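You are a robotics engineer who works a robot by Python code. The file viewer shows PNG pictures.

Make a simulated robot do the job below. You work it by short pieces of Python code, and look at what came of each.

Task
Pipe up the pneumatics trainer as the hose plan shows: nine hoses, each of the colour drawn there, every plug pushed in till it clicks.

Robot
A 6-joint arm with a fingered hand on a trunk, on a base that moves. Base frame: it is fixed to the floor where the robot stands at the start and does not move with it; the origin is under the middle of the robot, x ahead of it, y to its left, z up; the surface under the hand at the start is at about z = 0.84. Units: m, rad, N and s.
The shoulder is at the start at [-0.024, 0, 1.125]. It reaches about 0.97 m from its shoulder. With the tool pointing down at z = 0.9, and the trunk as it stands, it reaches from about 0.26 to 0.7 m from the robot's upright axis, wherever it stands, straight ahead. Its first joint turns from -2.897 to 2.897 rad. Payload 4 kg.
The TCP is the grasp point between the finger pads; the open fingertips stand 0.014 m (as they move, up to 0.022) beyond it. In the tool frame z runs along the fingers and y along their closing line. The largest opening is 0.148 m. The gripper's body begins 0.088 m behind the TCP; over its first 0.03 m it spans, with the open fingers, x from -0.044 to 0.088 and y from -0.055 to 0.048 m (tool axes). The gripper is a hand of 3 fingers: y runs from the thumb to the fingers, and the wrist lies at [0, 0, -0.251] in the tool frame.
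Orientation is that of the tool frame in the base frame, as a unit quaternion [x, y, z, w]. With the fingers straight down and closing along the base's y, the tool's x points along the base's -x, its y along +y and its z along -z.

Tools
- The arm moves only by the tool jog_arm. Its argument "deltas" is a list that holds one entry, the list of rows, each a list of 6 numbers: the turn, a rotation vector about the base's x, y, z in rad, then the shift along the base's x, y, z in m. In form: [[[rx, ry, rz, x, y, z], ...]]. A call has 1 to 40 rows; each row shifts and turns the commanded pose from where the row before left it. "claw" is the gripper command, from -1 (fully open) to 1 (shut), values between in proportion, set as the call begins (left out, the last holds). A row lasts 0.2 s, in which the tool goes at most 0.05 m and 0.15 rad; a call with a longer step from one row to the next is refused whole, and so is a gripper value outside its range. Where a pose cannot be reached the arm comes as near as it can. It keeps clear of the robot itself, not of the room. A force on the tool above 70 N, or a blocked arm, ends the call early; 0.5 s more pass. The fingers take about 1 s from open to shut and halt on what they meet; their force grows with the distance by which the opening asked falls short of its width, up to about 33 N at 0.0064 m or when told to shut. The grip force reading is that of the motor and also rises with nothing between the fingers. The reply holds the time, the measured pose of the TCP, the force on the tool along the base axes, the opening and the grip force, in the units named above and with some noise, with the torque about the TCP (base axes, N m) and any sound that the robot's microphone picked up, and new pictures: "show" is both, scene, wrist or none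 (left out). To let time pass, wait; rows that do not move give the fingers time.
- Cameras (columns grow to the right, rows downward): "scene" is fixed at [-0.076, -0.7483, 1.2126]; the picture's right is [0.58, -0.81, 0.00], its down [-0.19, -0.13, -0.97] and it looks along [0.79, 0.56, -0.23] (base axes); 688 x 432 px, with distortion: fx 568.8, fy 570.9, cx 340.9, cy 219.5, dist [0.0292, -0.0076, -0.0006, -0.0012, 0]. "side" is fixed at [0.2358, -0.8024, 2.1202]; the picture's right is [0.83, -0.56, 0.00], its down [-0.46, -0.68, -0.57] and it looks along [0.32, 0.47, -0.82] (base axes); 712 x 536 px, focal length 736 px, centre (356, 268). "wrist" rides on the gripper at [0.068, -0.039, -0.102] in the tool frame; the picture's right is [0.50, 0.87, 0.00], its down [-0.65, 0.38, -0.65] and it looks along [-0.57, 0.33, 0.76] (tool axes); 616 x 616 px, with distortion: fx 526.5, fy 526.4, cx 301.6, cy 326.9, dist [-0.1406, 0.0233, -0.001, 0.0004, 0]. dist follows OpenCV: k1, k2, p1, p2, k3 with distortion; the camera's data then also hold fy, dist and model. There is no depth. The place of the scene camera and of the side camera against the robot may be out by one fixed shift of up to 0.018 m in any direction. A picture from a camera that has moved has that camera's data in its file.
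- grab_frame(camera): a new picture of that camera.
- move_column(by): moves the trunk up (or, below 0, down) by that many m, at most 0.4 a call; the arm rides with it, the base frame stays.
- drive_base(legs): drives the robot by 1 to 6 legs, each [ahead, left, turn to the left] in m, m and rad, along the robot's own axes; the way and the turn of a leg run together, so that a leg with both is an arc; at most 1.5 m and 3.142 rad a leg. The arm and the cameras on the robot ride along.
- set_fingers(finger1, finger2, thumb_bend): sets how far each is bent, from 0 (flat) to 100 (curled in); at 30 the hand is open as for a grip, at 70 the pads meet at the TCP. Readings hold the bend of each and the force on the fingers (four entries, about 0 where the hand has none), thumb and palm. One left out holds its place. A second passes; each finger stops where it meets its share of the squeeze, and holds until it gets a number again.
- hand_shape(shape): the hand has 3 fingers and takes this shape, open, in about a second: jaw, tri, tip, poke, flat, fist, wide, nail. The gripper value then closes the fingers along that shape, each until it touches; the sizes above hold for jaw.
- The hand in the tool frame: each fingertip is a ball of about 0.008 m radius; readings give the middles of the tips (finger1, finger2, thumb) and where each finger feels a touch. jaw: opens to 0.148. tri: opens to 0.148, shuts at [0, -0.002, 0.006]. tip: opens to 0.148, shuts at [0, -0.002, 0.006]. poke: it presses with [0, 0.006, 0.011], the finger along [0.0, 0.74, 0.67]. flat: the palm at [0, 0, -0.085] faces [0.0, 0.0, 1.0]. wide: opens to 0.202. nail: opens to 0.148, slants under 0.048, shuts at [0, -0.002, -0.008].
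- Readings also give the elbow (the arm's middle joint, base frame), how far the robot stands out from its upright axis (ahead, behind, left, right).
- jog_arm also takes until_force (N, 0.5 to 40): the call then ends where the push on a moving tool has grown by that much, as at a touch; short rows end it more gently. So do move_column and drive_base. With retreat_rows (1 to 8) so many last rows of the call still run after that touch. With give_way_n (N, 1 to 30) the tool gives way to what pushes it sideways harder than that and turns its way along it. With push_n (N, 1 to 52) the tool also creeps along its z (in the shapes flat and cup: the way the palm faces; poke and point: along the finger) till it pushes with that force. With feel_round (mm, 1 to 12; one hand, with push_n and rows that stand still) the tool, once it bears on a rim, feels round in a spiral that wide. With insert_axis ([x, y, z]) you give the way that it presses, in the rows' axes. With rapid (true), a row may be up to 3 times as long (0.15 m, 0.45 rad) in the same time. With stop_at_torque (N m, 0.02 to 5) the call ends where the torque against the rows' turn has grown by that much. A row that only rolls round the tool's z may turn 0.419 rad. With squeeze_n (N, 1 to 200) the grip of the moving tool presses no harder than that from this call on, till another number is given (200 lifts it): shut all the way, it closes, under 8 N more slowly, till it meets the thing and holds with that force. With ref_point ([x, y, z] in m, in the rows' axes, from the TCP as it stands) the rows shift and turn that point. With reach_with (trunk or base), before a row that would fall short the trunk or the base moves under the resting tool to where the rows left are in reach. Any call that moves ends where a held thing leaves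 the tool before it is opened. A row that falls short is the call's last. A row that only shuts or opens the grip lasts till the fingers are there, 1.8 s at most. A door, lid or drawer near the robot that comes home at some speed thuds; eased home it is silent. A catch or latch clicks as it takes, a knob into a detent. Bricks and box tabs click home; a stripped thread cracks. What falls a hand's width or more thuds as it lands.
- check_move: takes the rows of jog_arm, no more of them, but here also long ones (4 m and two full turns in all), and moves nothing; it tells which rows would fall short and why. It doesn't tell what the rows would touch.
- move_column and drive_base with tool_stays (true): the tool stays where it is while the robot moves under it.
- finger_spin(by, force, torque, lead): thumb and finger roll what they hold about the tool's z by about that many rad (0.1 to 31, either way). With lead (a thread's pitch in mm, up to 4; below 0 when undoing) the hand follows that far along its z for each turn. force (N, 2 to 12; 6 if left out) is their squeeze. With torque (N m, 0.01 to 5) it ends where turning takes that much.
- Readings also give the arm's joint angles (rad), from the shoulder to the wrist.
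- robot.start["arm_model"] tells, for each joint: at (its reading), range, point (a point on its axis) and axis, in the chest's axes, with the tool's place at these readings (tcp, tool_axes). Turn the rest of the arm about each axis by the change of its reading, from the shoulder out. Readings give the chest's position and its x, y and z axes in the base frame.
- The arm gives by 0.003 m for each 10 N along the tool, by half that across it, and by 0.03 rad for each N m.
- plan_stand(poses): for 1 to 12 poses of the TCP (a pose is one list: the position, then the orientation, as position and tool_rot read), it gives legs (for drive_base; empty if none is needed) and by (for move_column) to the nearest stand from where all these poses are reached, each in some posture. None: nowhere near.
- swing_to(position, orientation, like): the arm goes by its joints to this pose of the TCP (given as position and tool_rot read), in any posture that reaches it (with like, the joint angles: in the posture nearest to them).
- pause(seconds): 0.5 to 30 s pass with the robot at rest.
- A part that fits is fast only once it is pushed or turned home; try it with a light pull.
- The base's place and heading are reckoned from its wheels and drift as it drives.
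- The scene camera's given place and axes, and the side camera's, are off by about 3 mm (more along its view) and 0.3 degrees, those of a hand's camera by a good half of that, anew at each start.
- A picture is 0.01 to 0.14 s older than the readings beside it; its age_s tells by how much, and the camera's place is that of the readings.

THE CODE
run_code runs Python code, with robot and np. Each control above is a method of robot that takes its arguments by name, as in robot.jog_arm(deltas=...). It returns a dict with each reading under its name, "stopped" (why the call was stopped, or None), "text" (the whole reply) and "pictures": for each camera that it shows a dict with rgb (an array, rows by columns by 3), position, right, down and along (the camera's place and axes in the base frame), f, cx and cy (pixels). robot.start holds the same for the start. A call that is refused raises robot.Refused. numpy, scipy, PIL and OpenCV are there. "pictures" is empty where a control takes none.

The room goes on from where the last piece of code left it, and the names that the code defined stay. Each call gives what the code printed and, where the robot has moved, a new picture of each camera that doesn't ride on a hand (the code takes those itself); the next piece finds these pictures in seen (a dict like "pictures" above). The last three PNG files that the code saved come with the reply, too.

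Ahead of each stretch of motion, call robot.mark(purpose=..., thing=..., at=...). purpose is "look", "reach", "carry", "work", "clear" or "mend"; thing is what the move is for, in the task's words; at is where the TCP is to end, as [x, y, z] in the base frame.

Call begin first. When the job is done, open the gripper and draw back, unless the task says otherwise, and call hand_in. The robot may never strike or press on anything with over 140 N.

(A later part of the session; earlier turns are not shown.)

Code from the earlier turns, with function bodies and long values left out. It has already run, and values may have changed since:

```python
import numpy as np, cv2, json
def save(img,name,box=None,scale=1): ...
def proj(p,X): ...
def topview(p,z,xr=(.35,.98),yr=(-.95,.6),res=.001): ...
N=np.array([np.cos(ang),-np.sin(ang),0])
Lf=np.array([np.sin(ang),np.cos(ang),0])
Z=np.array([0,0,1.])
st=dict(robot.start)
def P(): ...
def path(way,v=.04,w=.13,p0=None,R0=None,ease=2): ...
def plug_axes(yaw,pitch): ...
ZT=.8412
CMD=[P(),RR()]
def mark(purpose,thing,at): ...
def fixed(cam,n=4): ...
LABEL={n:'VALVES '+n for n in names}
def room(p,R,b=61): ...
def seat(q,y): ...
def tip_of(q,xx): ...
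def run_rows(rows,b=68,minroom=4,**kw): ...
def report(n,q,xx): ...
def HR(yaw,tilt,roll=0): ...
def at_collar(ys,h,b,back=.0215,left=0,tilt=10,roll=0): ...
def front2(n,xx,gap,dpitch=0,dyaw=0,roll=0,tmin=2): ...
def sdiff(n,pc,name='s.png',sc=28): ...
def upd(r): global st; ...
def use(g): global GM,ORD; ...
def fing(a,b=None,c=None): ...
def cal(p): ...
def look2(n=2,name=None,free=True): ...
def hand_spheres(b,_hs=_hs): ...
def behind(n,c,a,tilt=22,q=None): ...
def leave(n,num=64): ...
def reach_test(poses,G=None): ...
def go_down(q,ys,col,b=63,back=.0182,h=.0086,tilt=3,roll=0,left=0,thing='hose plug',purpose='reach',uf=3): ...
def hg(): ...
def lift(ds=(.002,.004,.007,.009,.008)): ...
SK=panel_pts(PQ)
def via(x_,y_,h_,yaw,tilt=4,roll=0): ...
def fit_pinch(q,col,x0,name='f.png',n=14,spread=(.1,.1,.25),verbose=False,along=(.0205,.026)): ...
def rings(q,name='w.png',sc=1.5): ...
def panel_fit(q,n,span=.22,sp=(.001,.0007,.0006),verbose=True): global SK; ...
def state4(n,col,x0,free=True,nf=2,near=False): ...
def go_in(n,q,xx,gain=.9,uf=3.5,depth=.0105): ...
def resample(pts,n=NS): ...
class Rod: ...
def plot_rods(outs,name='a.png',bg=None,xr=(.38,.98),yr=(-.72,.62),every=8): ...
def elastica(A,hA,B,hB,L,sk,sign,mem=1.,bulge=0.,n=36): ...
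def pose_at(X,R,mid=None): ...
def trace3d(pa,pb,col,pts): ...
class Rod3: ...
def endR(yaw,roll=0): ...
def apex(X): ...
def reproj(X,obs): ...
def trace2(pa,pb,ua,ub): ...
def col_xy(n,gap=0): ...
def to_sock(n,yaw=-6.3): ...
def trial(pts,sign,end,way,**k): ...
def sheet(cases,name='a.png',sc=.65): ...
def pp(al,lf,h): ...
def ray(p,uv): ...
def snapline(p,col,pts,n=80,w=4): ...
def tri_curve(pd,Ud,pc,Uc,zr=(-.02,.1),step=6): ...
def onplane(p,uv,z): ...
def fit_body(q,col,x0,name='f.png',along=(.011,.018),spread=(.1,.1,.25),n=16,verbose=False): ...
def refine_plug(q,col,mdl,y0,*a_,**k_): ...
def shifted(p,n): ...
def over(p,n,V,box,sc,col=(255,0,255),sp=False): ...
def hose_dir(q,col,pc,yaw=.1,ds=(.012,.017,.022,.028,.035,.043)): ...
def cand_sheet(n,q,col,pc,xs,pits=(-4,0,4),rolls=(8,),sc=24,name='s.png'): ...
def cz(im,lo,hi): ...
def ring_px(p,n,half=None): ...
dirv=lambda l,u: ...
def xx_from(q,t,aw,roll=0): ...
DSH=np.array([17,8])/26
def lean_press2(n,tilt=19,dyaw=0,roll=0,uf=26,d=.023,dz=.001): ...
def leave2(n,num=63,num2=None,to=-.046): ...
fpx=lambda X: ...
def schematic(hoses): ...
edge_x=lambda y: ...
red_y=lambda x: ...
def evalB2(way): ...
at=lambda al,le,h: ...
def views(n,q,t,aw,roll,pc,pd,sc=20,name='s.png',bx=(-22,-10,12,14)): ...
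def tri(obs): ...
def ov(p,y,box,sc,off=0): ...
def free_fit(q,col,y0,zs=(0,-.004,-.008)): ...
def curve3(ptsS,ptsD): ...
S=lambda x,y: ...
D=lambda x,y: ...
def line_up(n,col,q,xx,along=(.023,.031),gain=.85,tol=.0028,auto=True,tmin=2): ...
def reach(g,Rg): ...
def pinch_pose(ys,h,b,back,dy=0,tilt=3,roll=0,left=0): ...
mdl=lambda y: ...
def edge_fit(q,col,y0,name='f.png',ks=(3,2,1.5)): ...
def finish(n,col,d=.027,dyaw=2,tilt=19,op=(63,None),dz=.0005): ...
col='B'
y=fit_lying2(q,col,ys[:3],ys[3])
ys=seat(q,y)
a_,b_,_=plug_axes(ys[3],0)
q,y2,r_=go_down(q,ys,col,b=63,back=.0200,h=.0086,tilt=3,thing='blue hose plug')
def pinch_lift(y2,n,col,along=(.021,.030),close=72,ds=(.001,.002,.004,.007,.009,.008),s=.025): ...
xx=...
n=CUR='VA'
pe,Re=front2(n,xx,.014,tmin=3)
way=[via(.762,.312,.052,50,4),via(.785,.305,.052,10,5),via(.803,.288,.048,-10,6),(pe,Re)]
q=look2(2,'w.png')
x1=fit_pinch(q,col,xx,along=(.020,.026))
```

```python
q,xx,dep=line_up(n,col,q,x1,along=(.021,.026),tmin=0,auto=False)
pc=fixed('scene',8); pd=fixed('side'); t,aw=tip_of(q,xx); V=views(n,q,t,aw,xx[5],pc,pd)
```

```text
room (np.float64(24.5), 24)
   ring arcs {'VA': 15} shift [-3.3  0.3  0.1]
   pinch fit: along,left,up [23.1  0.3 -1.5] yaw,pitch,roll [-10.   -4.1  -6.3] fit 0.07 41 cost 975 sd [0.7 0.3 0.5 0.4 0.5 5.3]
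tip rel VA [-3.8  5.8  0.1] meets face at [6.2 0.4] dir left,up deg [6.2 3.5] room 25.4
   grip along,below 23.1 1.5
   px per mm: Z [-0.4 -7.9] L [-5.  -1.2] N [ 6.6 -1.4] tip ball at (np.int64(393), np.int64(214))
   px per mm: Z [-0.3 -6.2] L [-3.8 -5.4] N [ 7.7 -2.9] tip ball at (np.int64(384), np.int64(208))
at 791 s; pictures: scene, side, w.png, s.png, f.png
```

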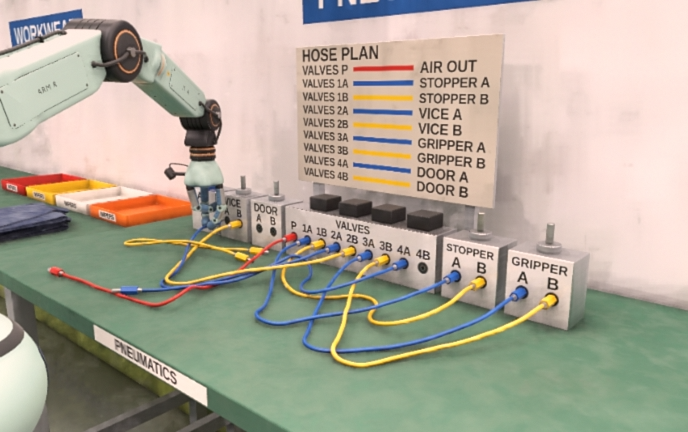

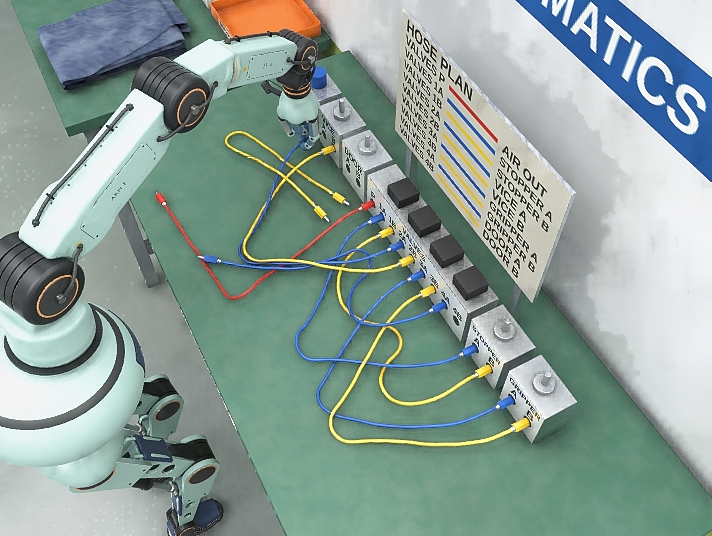

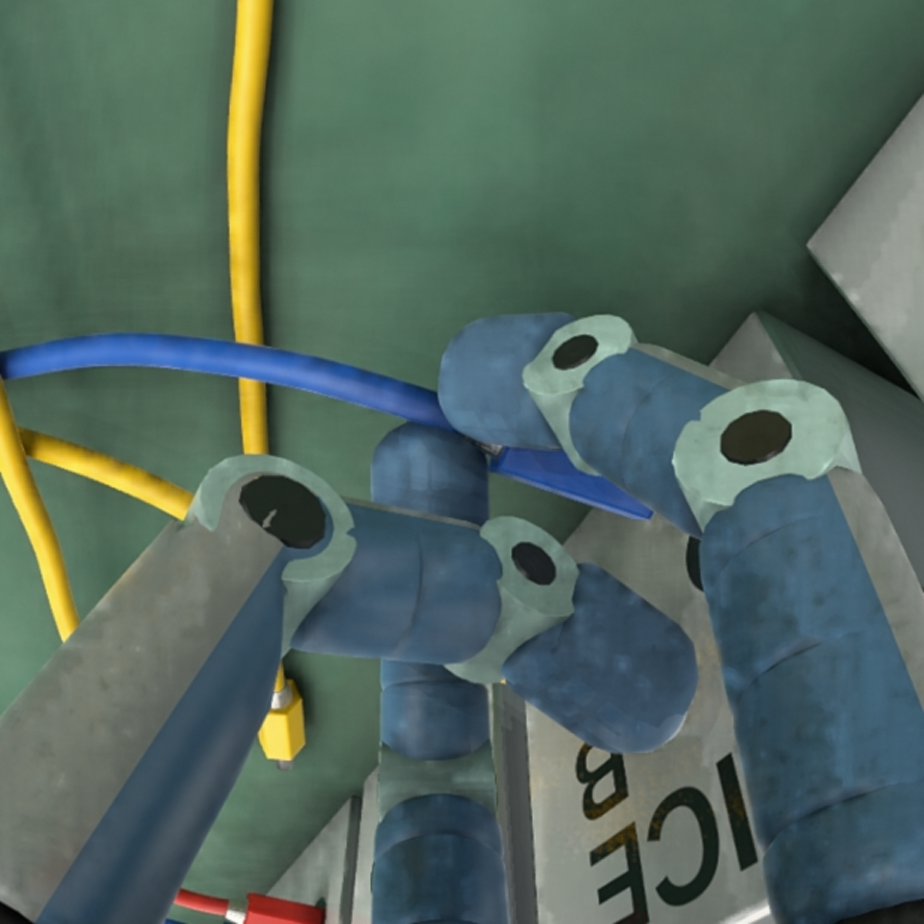

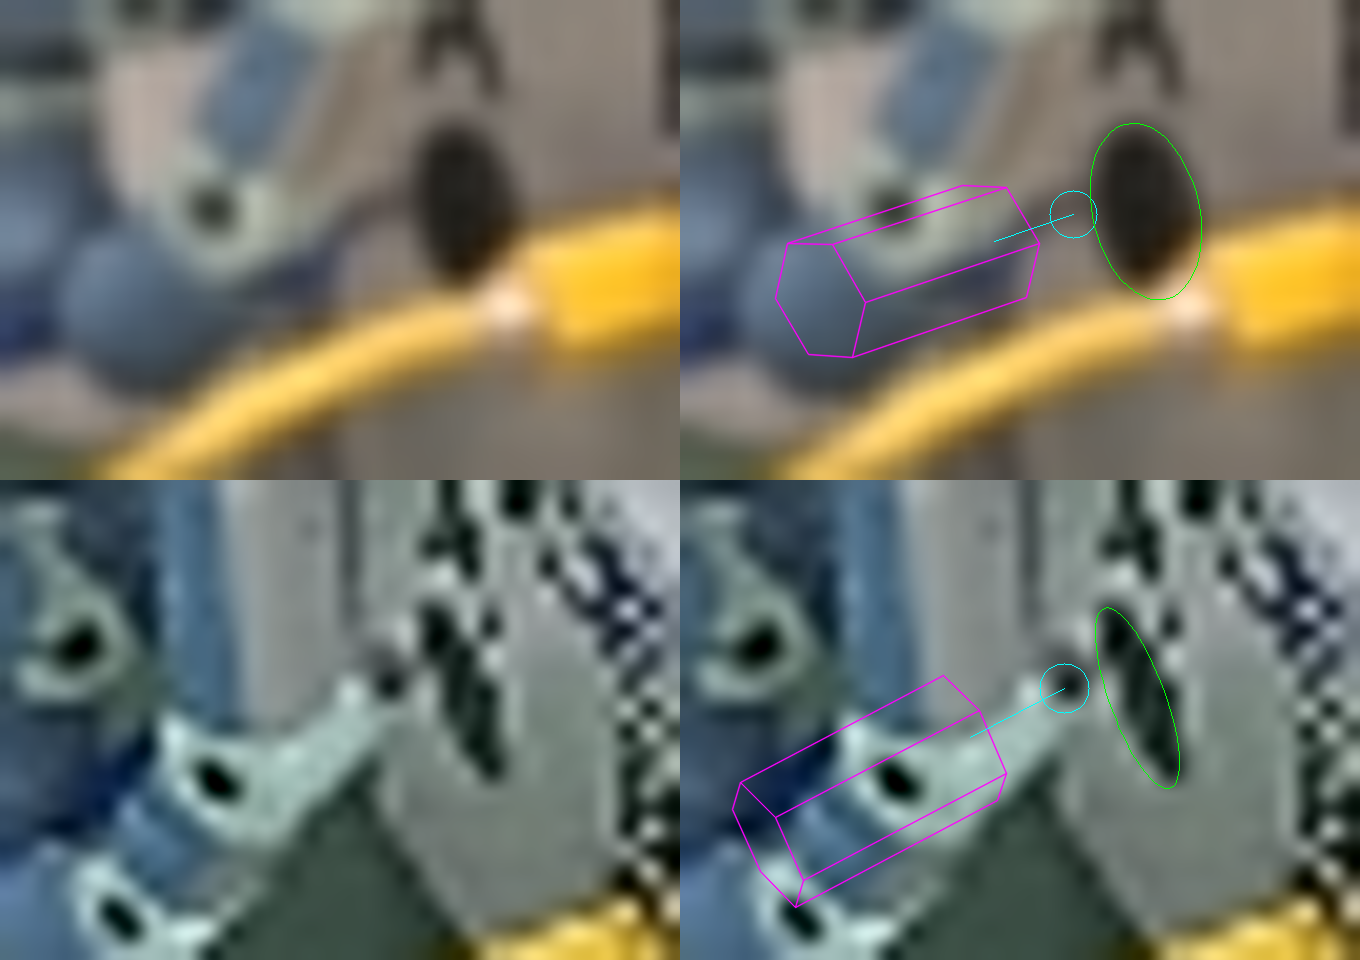

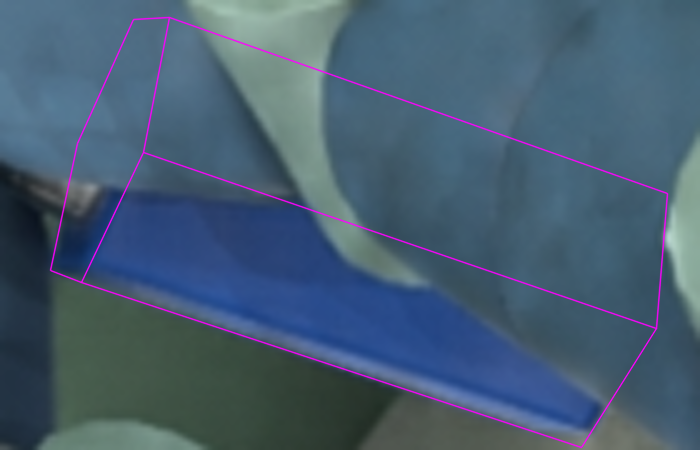

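```python
t,aw=tip_of(q,xx); xx=xx_from(q,t+Lf*.0005-N*.0004,aw,xx[5])
q,xx,dep=line_up(n,col,q,xx,along=(.021,.026),tmin=0,gain=0,auto=False)
pc=fixed('scene',8); pd=fixed('side'); t,aw=tip_of(q,xx); V=views(n,q,t,aw,xx[5],pc,pd)
```

```text
room (np.float64(24.3), 24)
   ring arcs {} shift [-1.5  0.2  0.3]
   pinch fit: along,left,up [23.1  0.3 -1.9] yaw,pitch,roll [-8.1 -4.3 -5.3] fit 0.05 55 cost 1038 sd [0.6 0.3 0.5 0.5 0.7 4.8]
tip rel VA [-4.8 -2.5 -0. ] meets face at [-2.1  0.3] dir left,up deg [4.4 3.7] room 24.9
   grip along,below 23.1 1.9
   px per mm: Z [-0.4 -8. ] L [-5.1 -1.2] N [ 6.6 -1.4] tip ball at (np.int64(428), np.int64(227))
   px per mm: Z [-0.3 -6.2] L [-3.8 -5.4] N [ 7.7 -2.9] tip ball at (np.int64(402), np.int64(250))
at 792 s; pictures: scene, side, w.png, s.png, f.png
```

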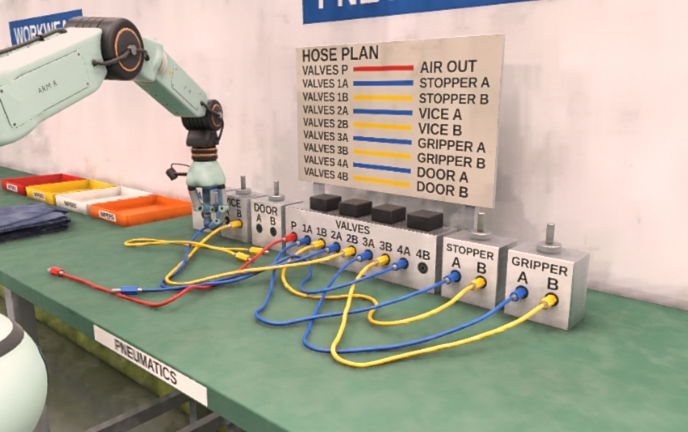

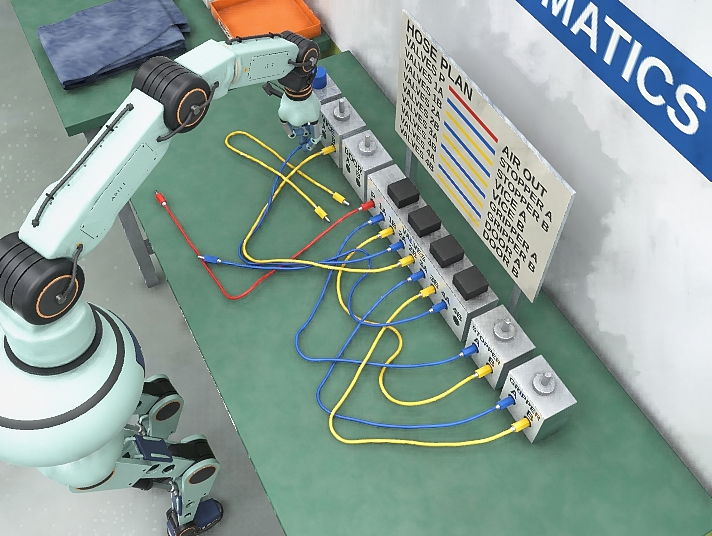

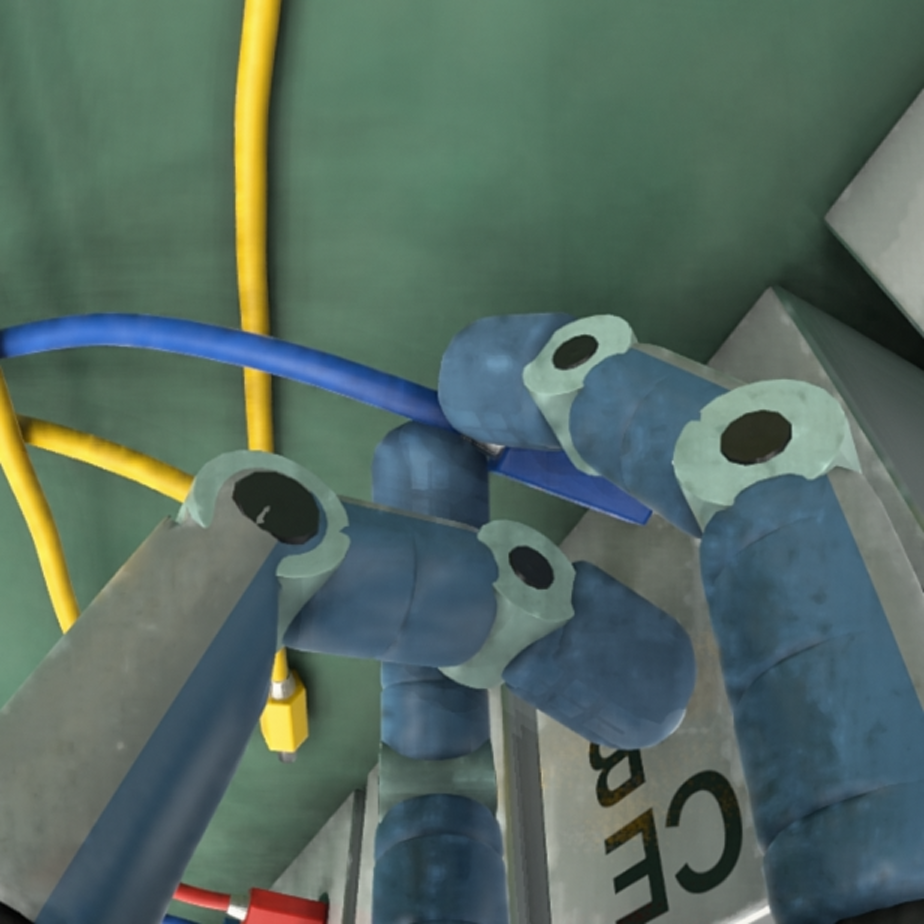

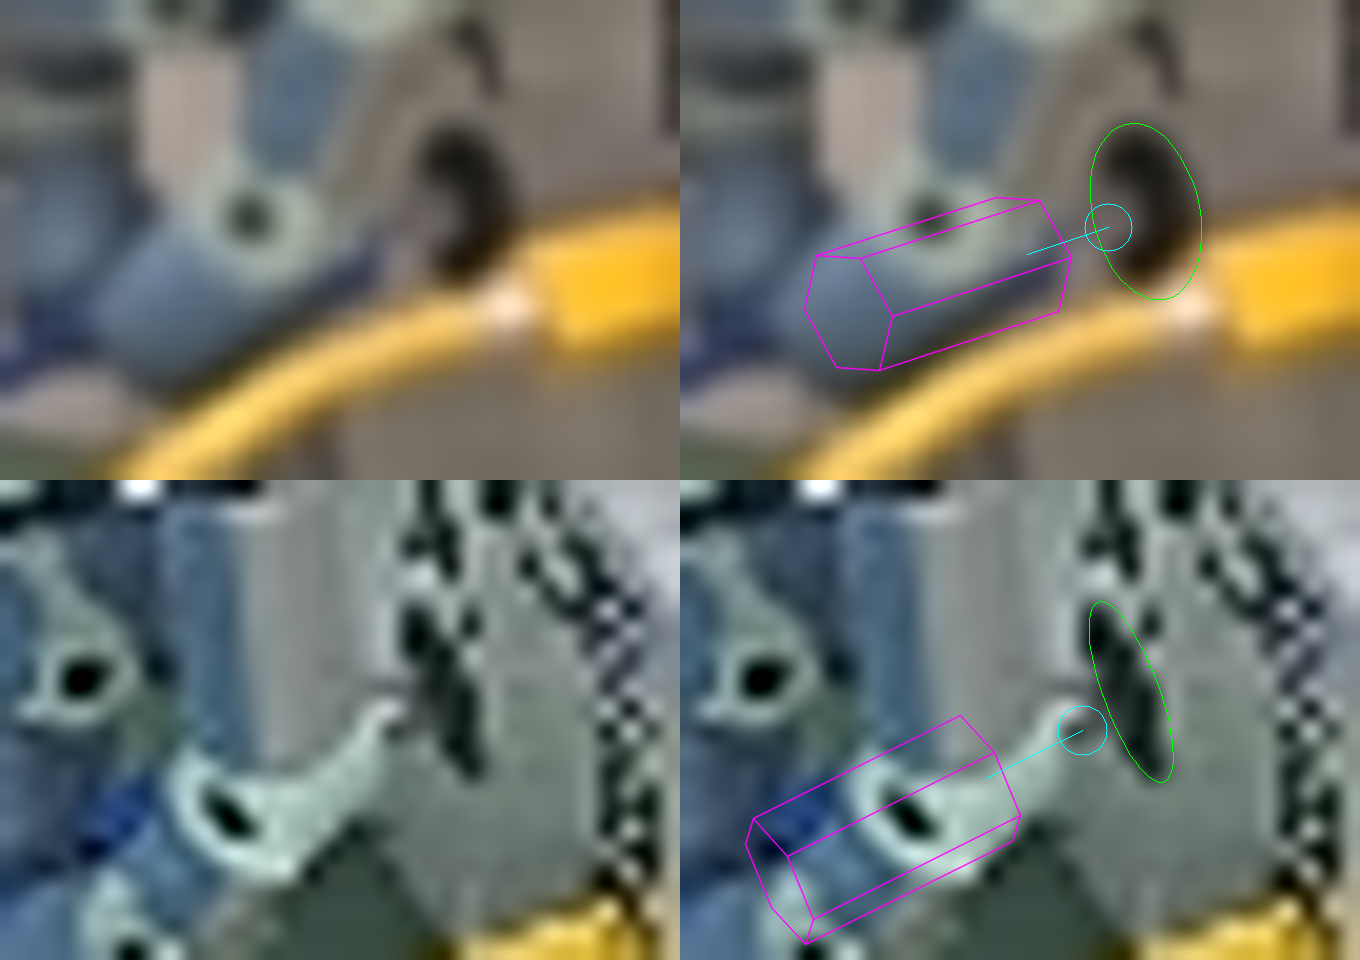

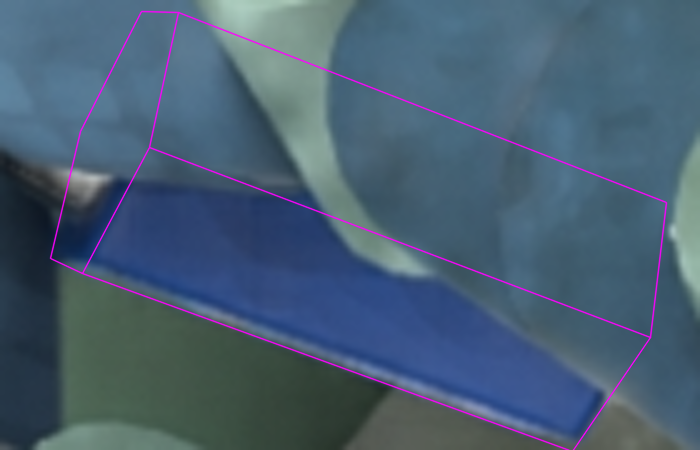

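```python
SK={k:v-N*.0016 for k,v in SK.items()}
t=SK[n]+N*(-.0033)+Lf*(-.0014)+Z*.0009; xx=xx_from(q,t,aw,xx[5])
dep=go_in(n,q,xx)
q=look2(2,'w.png',free=False); x1=fit_pinch(q,col,xx,along=(.021,.026),n=5,spread=(.05,.05,.1)); report(n,q,x1)
pc=fixed('scene',8); pd=fixed('side'); t,aw=tip_of(q,x1); V=views(n,q,t,aw,x1[5],pc,pd)
```

```text
stopped: stopped in row 7: the force on the tool changed by as much as was asked; the commanded pose now lies on the row's line, as far along as the tool got | clock: 794.4 | wrist_force: [-1.9, 1.2, 0.0] | bend: [72.0, 68.0, 100.0] | finger forces: [1.6, 0.1, 0.0, 0.0, 0.0, 0.1] | fingertips: [[0.0041, 0.0023, 0.0044], [-0.0131, 0.0018, 0.0056], [-0.0009, 0.0294, -0.0381]]
  >> ['touch: [[0.0047, 0.0077, 0.0039], -, -]', "joints allow a turn about the tool's z of: [2.443, -3.491]", "stopped in row 7: the force on the tool changed by as much as was asked; the commanded pose now lies on the row's line, as far along as the tool got"]
   tips rel [-48.2  -7.   -2.3] thumb [-20.3  -4.5  40.5] F(N,L,Z) [-2.  1.  0.]
   depth by travel 5.4
   pinch fit: along,left,up [22.8  0.4 -1.6] yaw,pitch,roll [-9.4 -3.8 -5.4] fit 0.04 56 cost 1295 sd [0.7 0.3 0.5 0.4 0.5 4.9]
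tip rel VA [ 4.2 -0.2 -1. ] meets face at [-0.6 -1.2] dir left,up deg [5.7 3.2] room 15.8
   grip along,below 22.8 1.6
   px per mm: Z [-0.4 -7.9] L [-5.  -1.2] N [ 6.6 -1.4] tip ball at (np.int64(476), np.int64(219))
   px per mm: Z [-0.3 -6.2] L [-3.8 -5.4] N [ 7.7 -2.9] tip ball at (np.int64(470), np.int64(223))
at 794 s; pictures: scene, side, w.png, s.png, f.png
```

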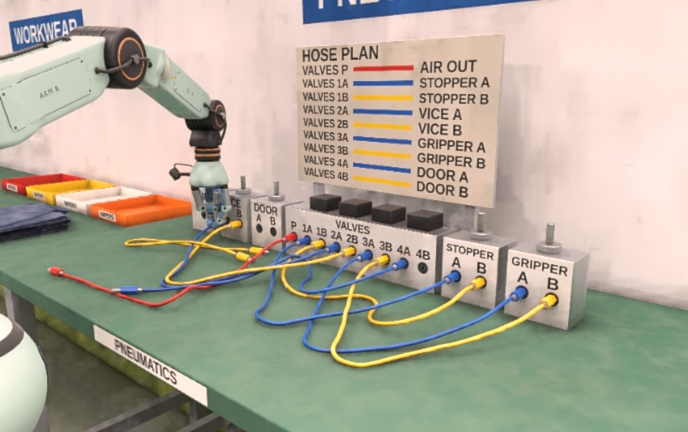

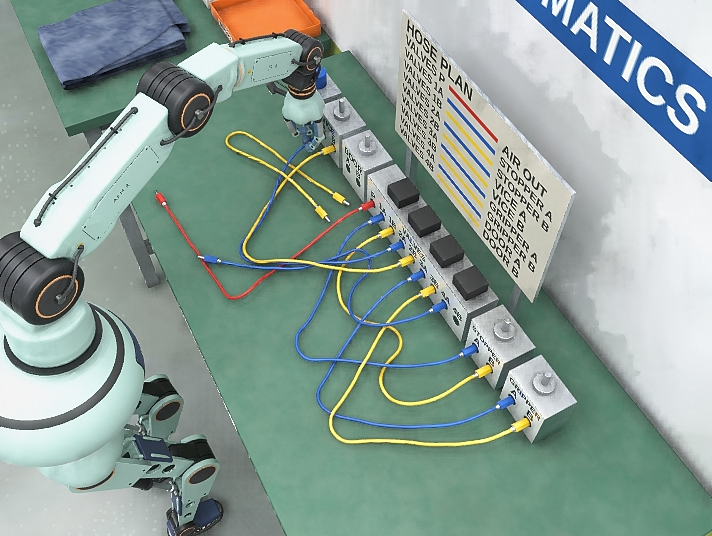

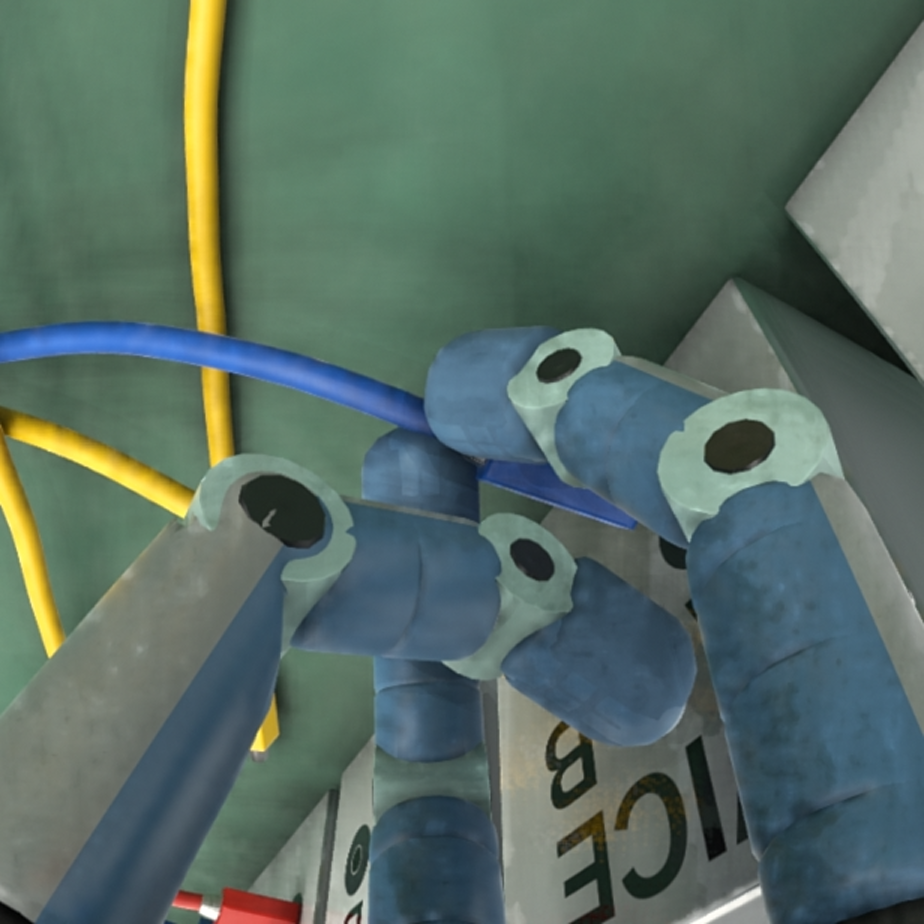

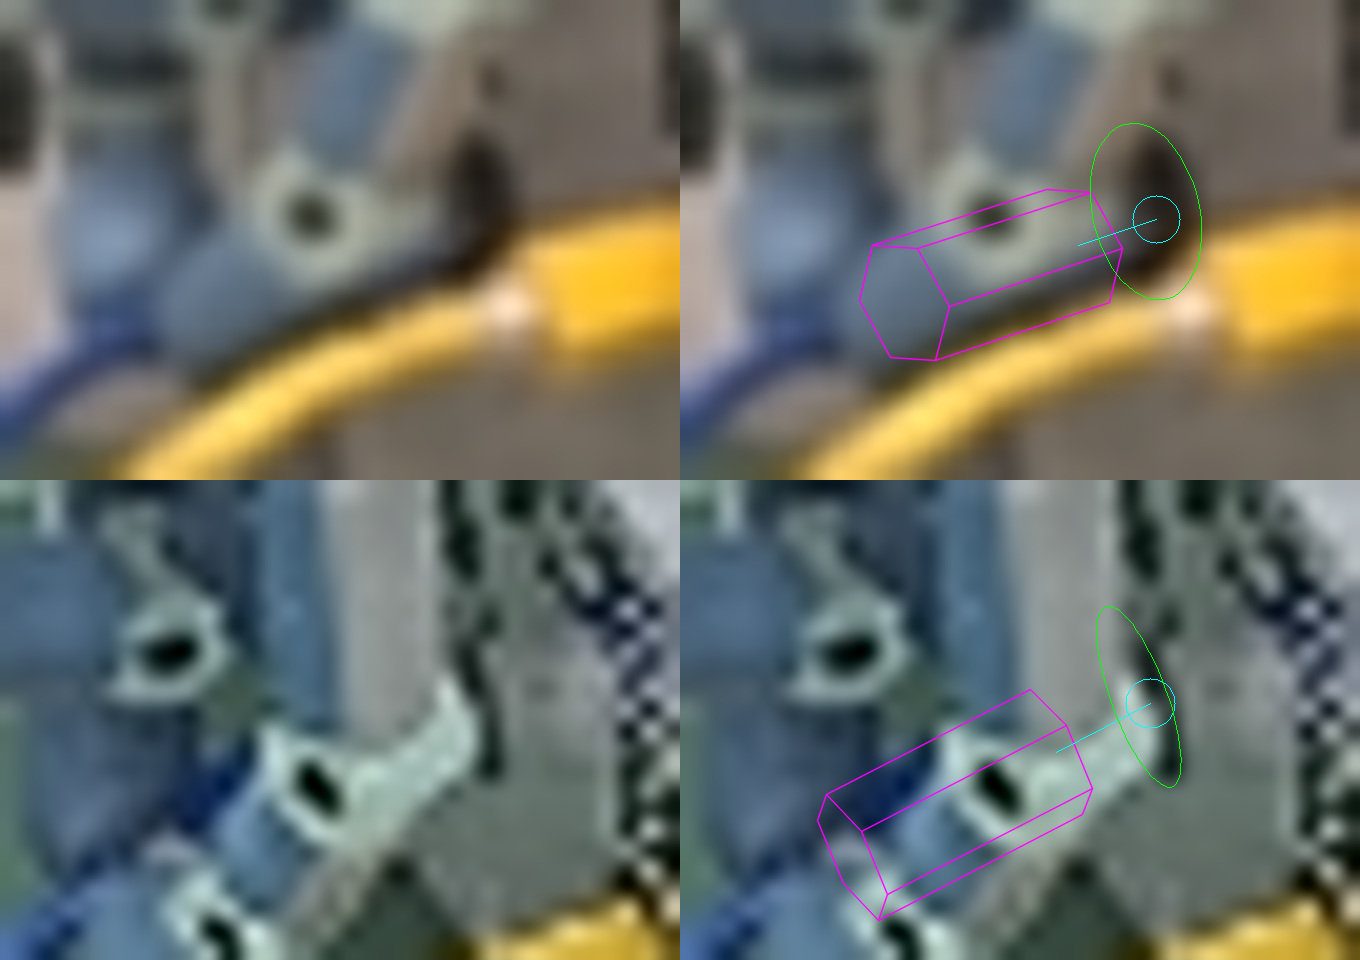

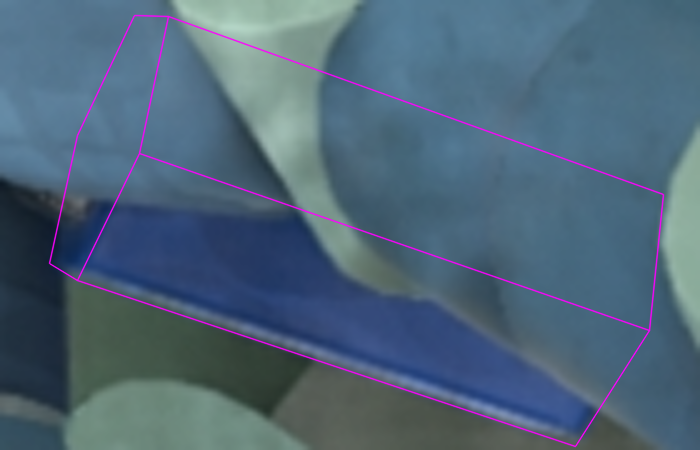

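```python
ok,q=finish(n,col,d=.0235,dyaw=0,dz=.002)
pc=fixed('scene',8); pd=fixed('side',6)
save(topview(pd,ZT+.006,xr=(.42,.95),yr=(-.35,.6),res=.0007),'t.png')
save(cv2.resize(pc['rgb'][205:320,40:340],None,fx=4.8,fy=4.8,interpolation=cv2.INTER_CUBIC),'s.png')
```

```text
room at end (np.float64(15.1), 24)
stopped: None | clock: 797.3 | wrist_force: [-16.5, -1.3, 1.5] | bend: [72.0, 72.0, 100.0] | finger forces: [2.6, 8.3, 0.0, 0.1, 0.0, 0.0] | fingertips: [[0.0082, -0.0044, 0.0037], [-0.008, -0.0042, 0.0047], [-0.0004, 0.0291, -0.0389]]
  >> ['touch: [[0.0066, 0.0032, 0.0047], [-0.0074, 0.0021, 0.0066], -]', "joints allow a turn about the tool's z of: [2.269, -3.665]", 'heard: snap']
   tips rel [-37.1  -0.9   0.9] thumb [-19.4  -1.3  52.5] F(N,L,Z) [-16.3  -3.1   1.5]
snap True
   tips rel [-42.4   1.9   3. ] thumb [-39.    0.9  50.4] F(N,L,Z) [-0.2 -0.6  0.4]
[[0.0186, 0.0101, 0.006], [-0.0185, 0.01, 0.0059], [-0.0009, 0.0289, -0.0377]]
VA ring pts 39 shift [0.2 0.4] DEPTH 15.42 [ 0.1  1.2 -8.4] [ 0.33 -0.06] fit 0.12 78
at 801 s; pictures: scene, side, f.png, t.png, s.png
```

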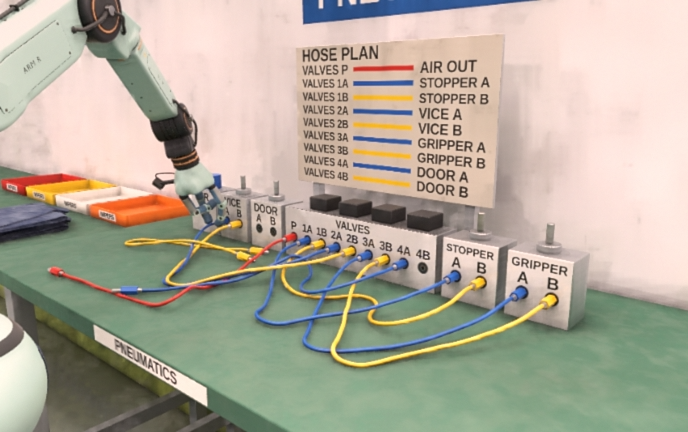

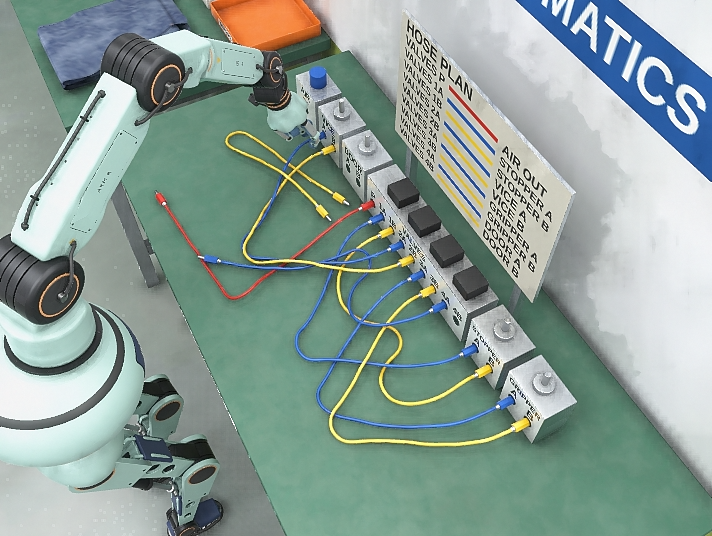

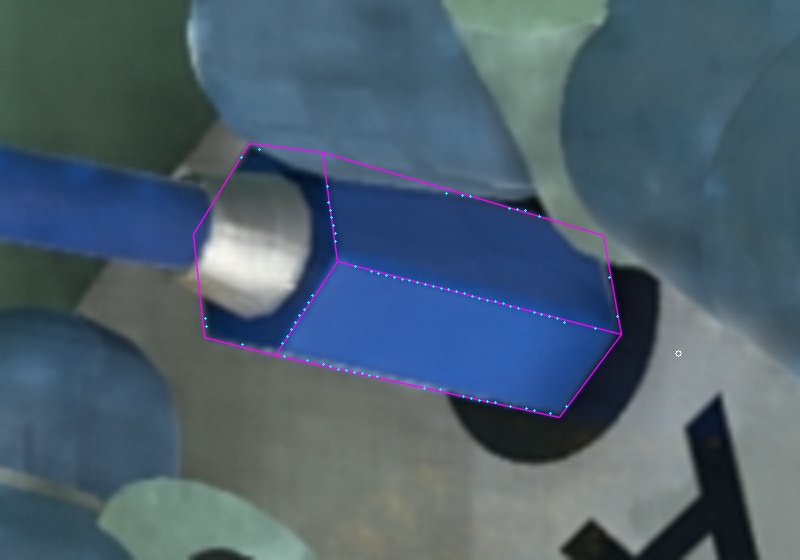

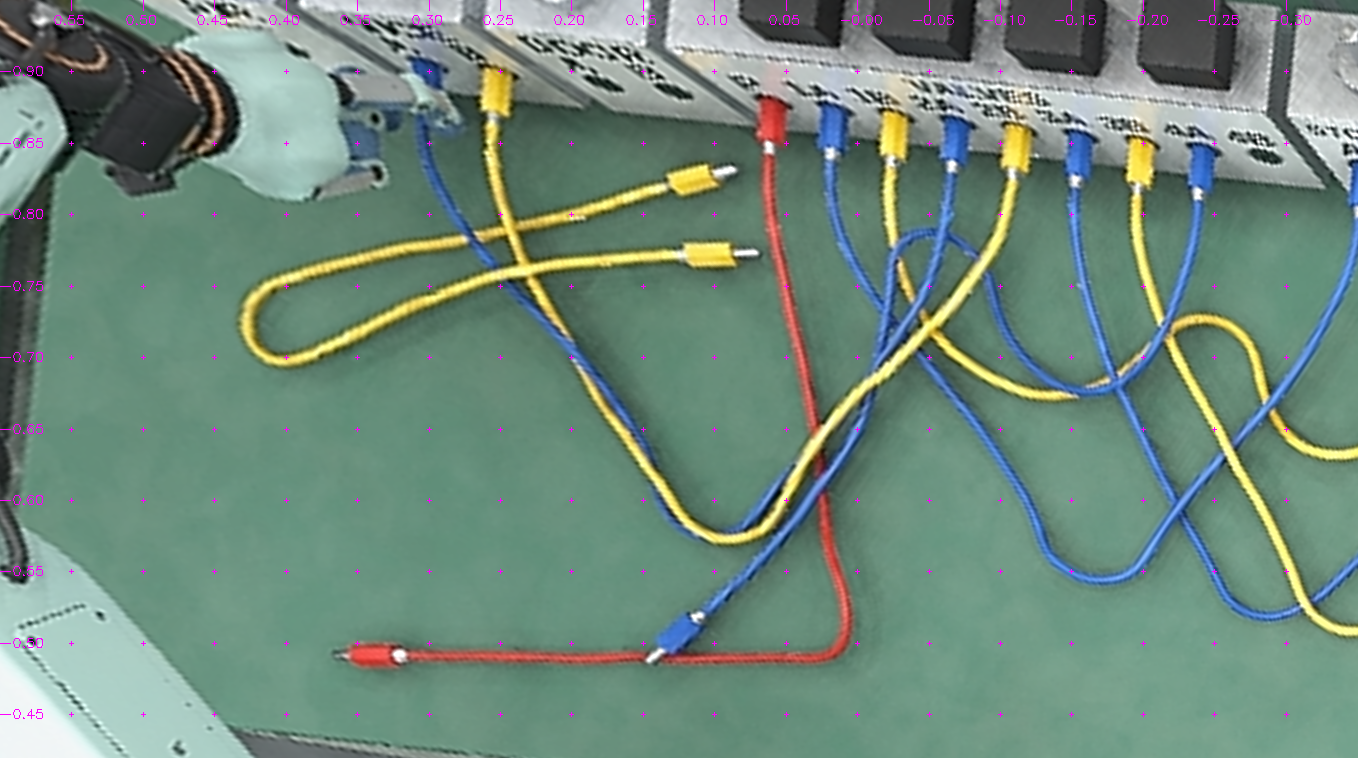

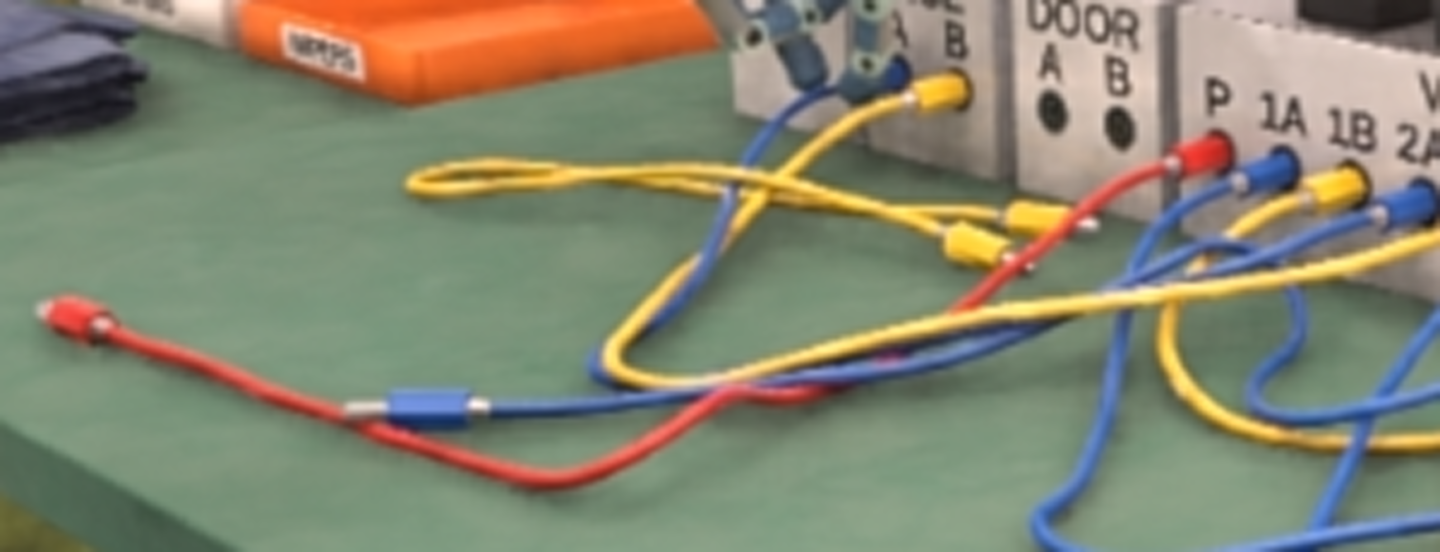

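```python
col='Y'
S4=lambda x,y: np.array([40+x/4.8-.5,205+y/4.8-.5])
def T2(x,y): return proj(pd,np.array([.95-y*.0007,.6-x*.0007,ZT+.006]))[0]-DSH
for nm,a1,a2 in (('collar',(945,233),(681,255)),('centre',(975,246),(708,255)),('ball',(1028,265),(755,253))):
    X,e=tri([(pc,S4(*a1)),(pd,T2(*a2))]); print(nm,X.round(4),round((X[2]-ZT)*1e3,1),e)
    if nm=='centre': c0=X
ys=np.r_[c0[:2],ZT+.012,np.radians(-89),-.25,0]
g,Rg=pinch_pose(ys,.046,63,.012,0,3,left=.002); mark('reach','yellow hose plug',g); print(room(g,Rg,63),room(g-Z*.03,Rg,63))
way=[(CMD[0]-N*.014+Z*.028,CMD[1]),(np.array([.785,.22,.94]),HR(-35,10)),(g+Z*.022+np.array([-.003,.02,0]),HR(-80,4)),(g,Rg)]
rows=path(way,.03,.13,p0=CMD[0],R0=CMD[1])
r=run_rows(rows,b=63)
q=look2(3,'w.png'); y=edge_fit(q,col,ys,ks=(12,8,5,3,2,1.5))
```

```text
collar [0.7678 0.1184 0.8552] 14.0 [array([-0.3, -0.1]), array([0.3, 0.1])]
centre [0.7695 0.102  0.8516] 10.4 [array([-0.4, -0.1]), array([0.4, 0.2])]
ball [0.7726 0.0725 0.847 ] 5.8 [array([-0.3, -0.1]), array([0.3, 0.1])]
(np.float64(35.8), 39) (np.float64(16.5), 39)
15 rows, least room 33.4 every row is in reach
stopped: None | clock: 803.8 | wrist_force: [-0.5, 0.8, -0.8] | bend: [63.0, 63.0, 100.0] | finger forces: [0.0, 0.0, 0.0, 0.1, 0.1, 0.1] | fingertips: [[0.0186, 0.0101, 0.006], [-0.0185, 0.01, 0.0059], [-0.0009, 0.0289, -0.0377]] | joint angles: [-0.148, 0.703, 0.0, 1.473, -0.094, 0.84, 1.773]
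  >> ["joints allow a turn about the tool's z of: [1.222, -4.712]"]
edge fit [770.1 100.1 850.8] [-82.9  -9.9  -0.5] 0.05 42
at 804 s; pictures: scene, side, w.png, f.png
```

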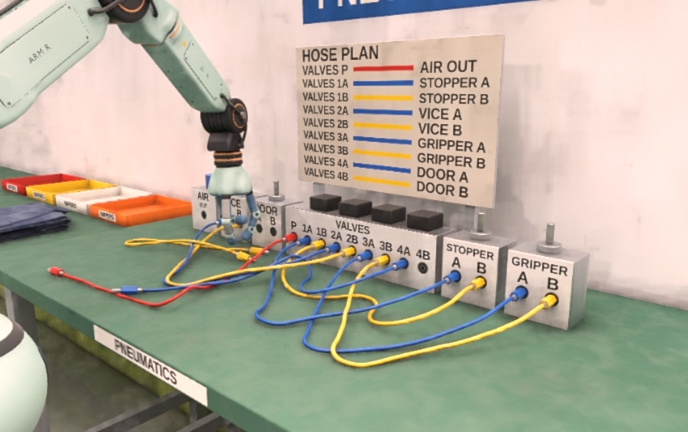

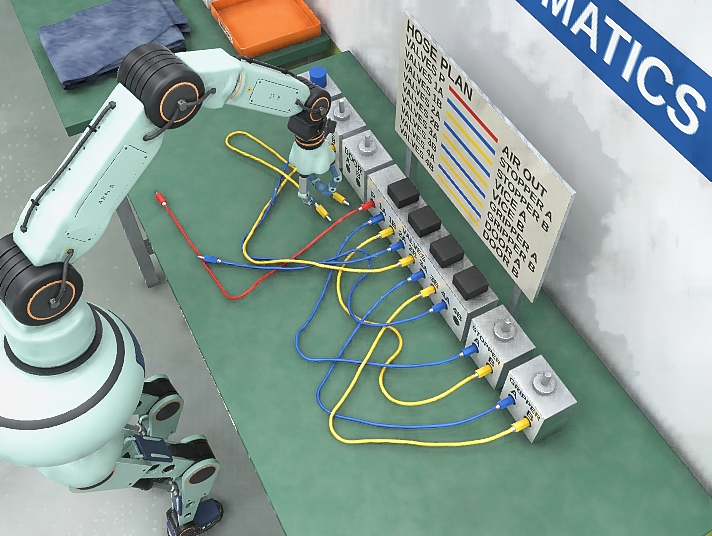

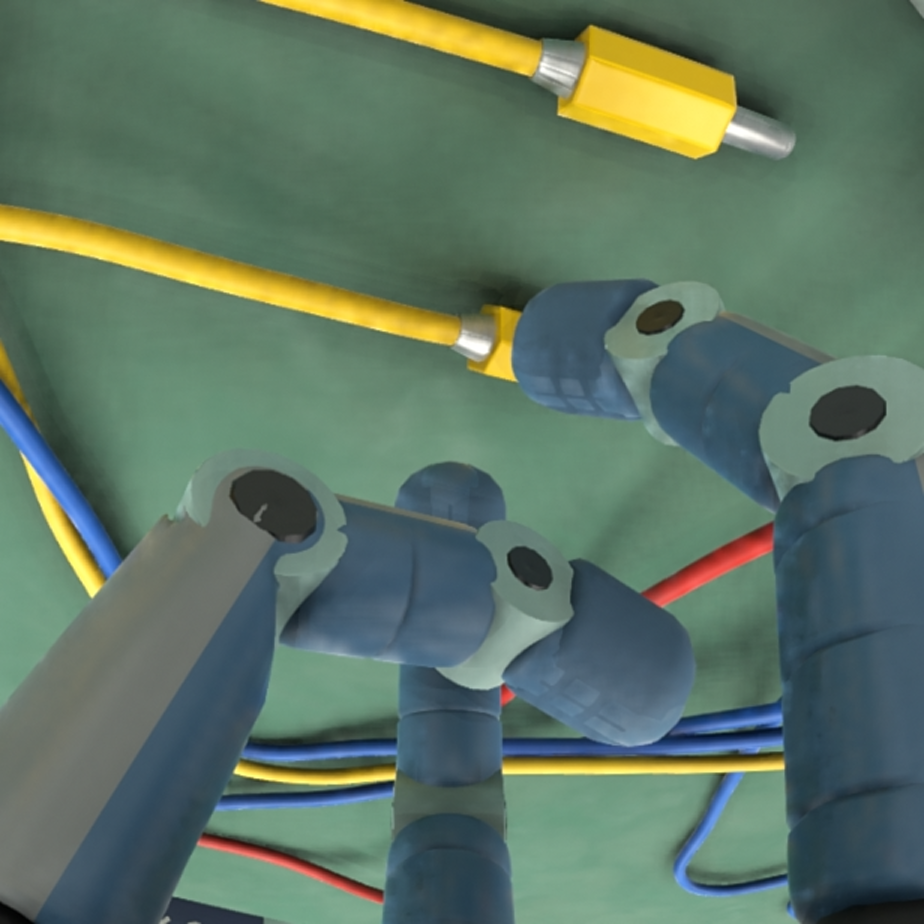

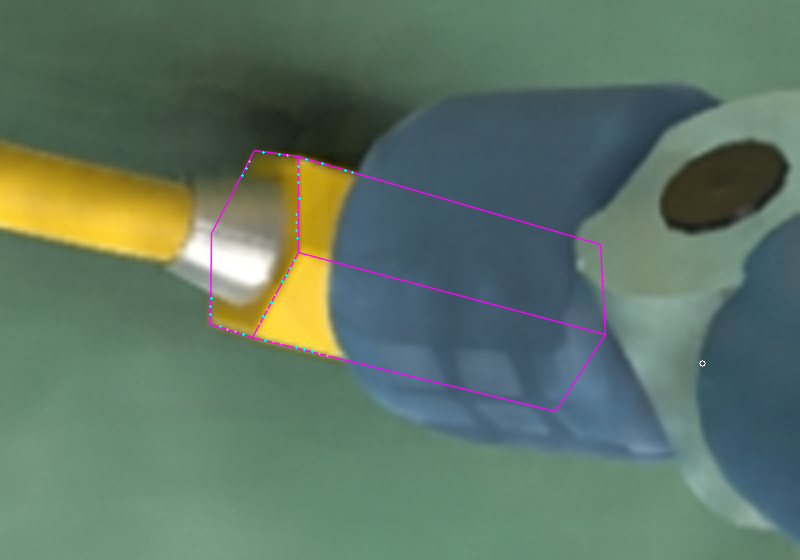

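```python
ys=seat(q,y); print(room(*at_collar(ys,.0135,63,back=.0205,tilt=3),63))
q,y2,r_=go_down(q,ys,col,b=63,back=.0205,h=.0135,tilt=3,thing='yellow hose plug')
```

```text
seated [0.77   0.0999 0.8505] axis height 9.3
(np.float64(26.9), 39)
stopped: None | clock: 805.7 | wrist_force: [-0.7, 0.6, 0.0] | finger forces: [0.1, 0.0, 0.0, 0.0, 0.0, 0.0] | bend: [63.0, 63.0, 100.0]
  >> ["joints allow a turn about the tool's z of: [1.222, -4.712]"]
   refit [770.3 101.3 850.5] free z off -0.0 [-83.7 -11.    0.2] fit 0.07 143
   tips (along,left,height) [[-20.5, 17.4, 12.0], [-20.1, -19.7, 12.1]]
at 806 s; pictures: scene, side, w.png, f.png
```

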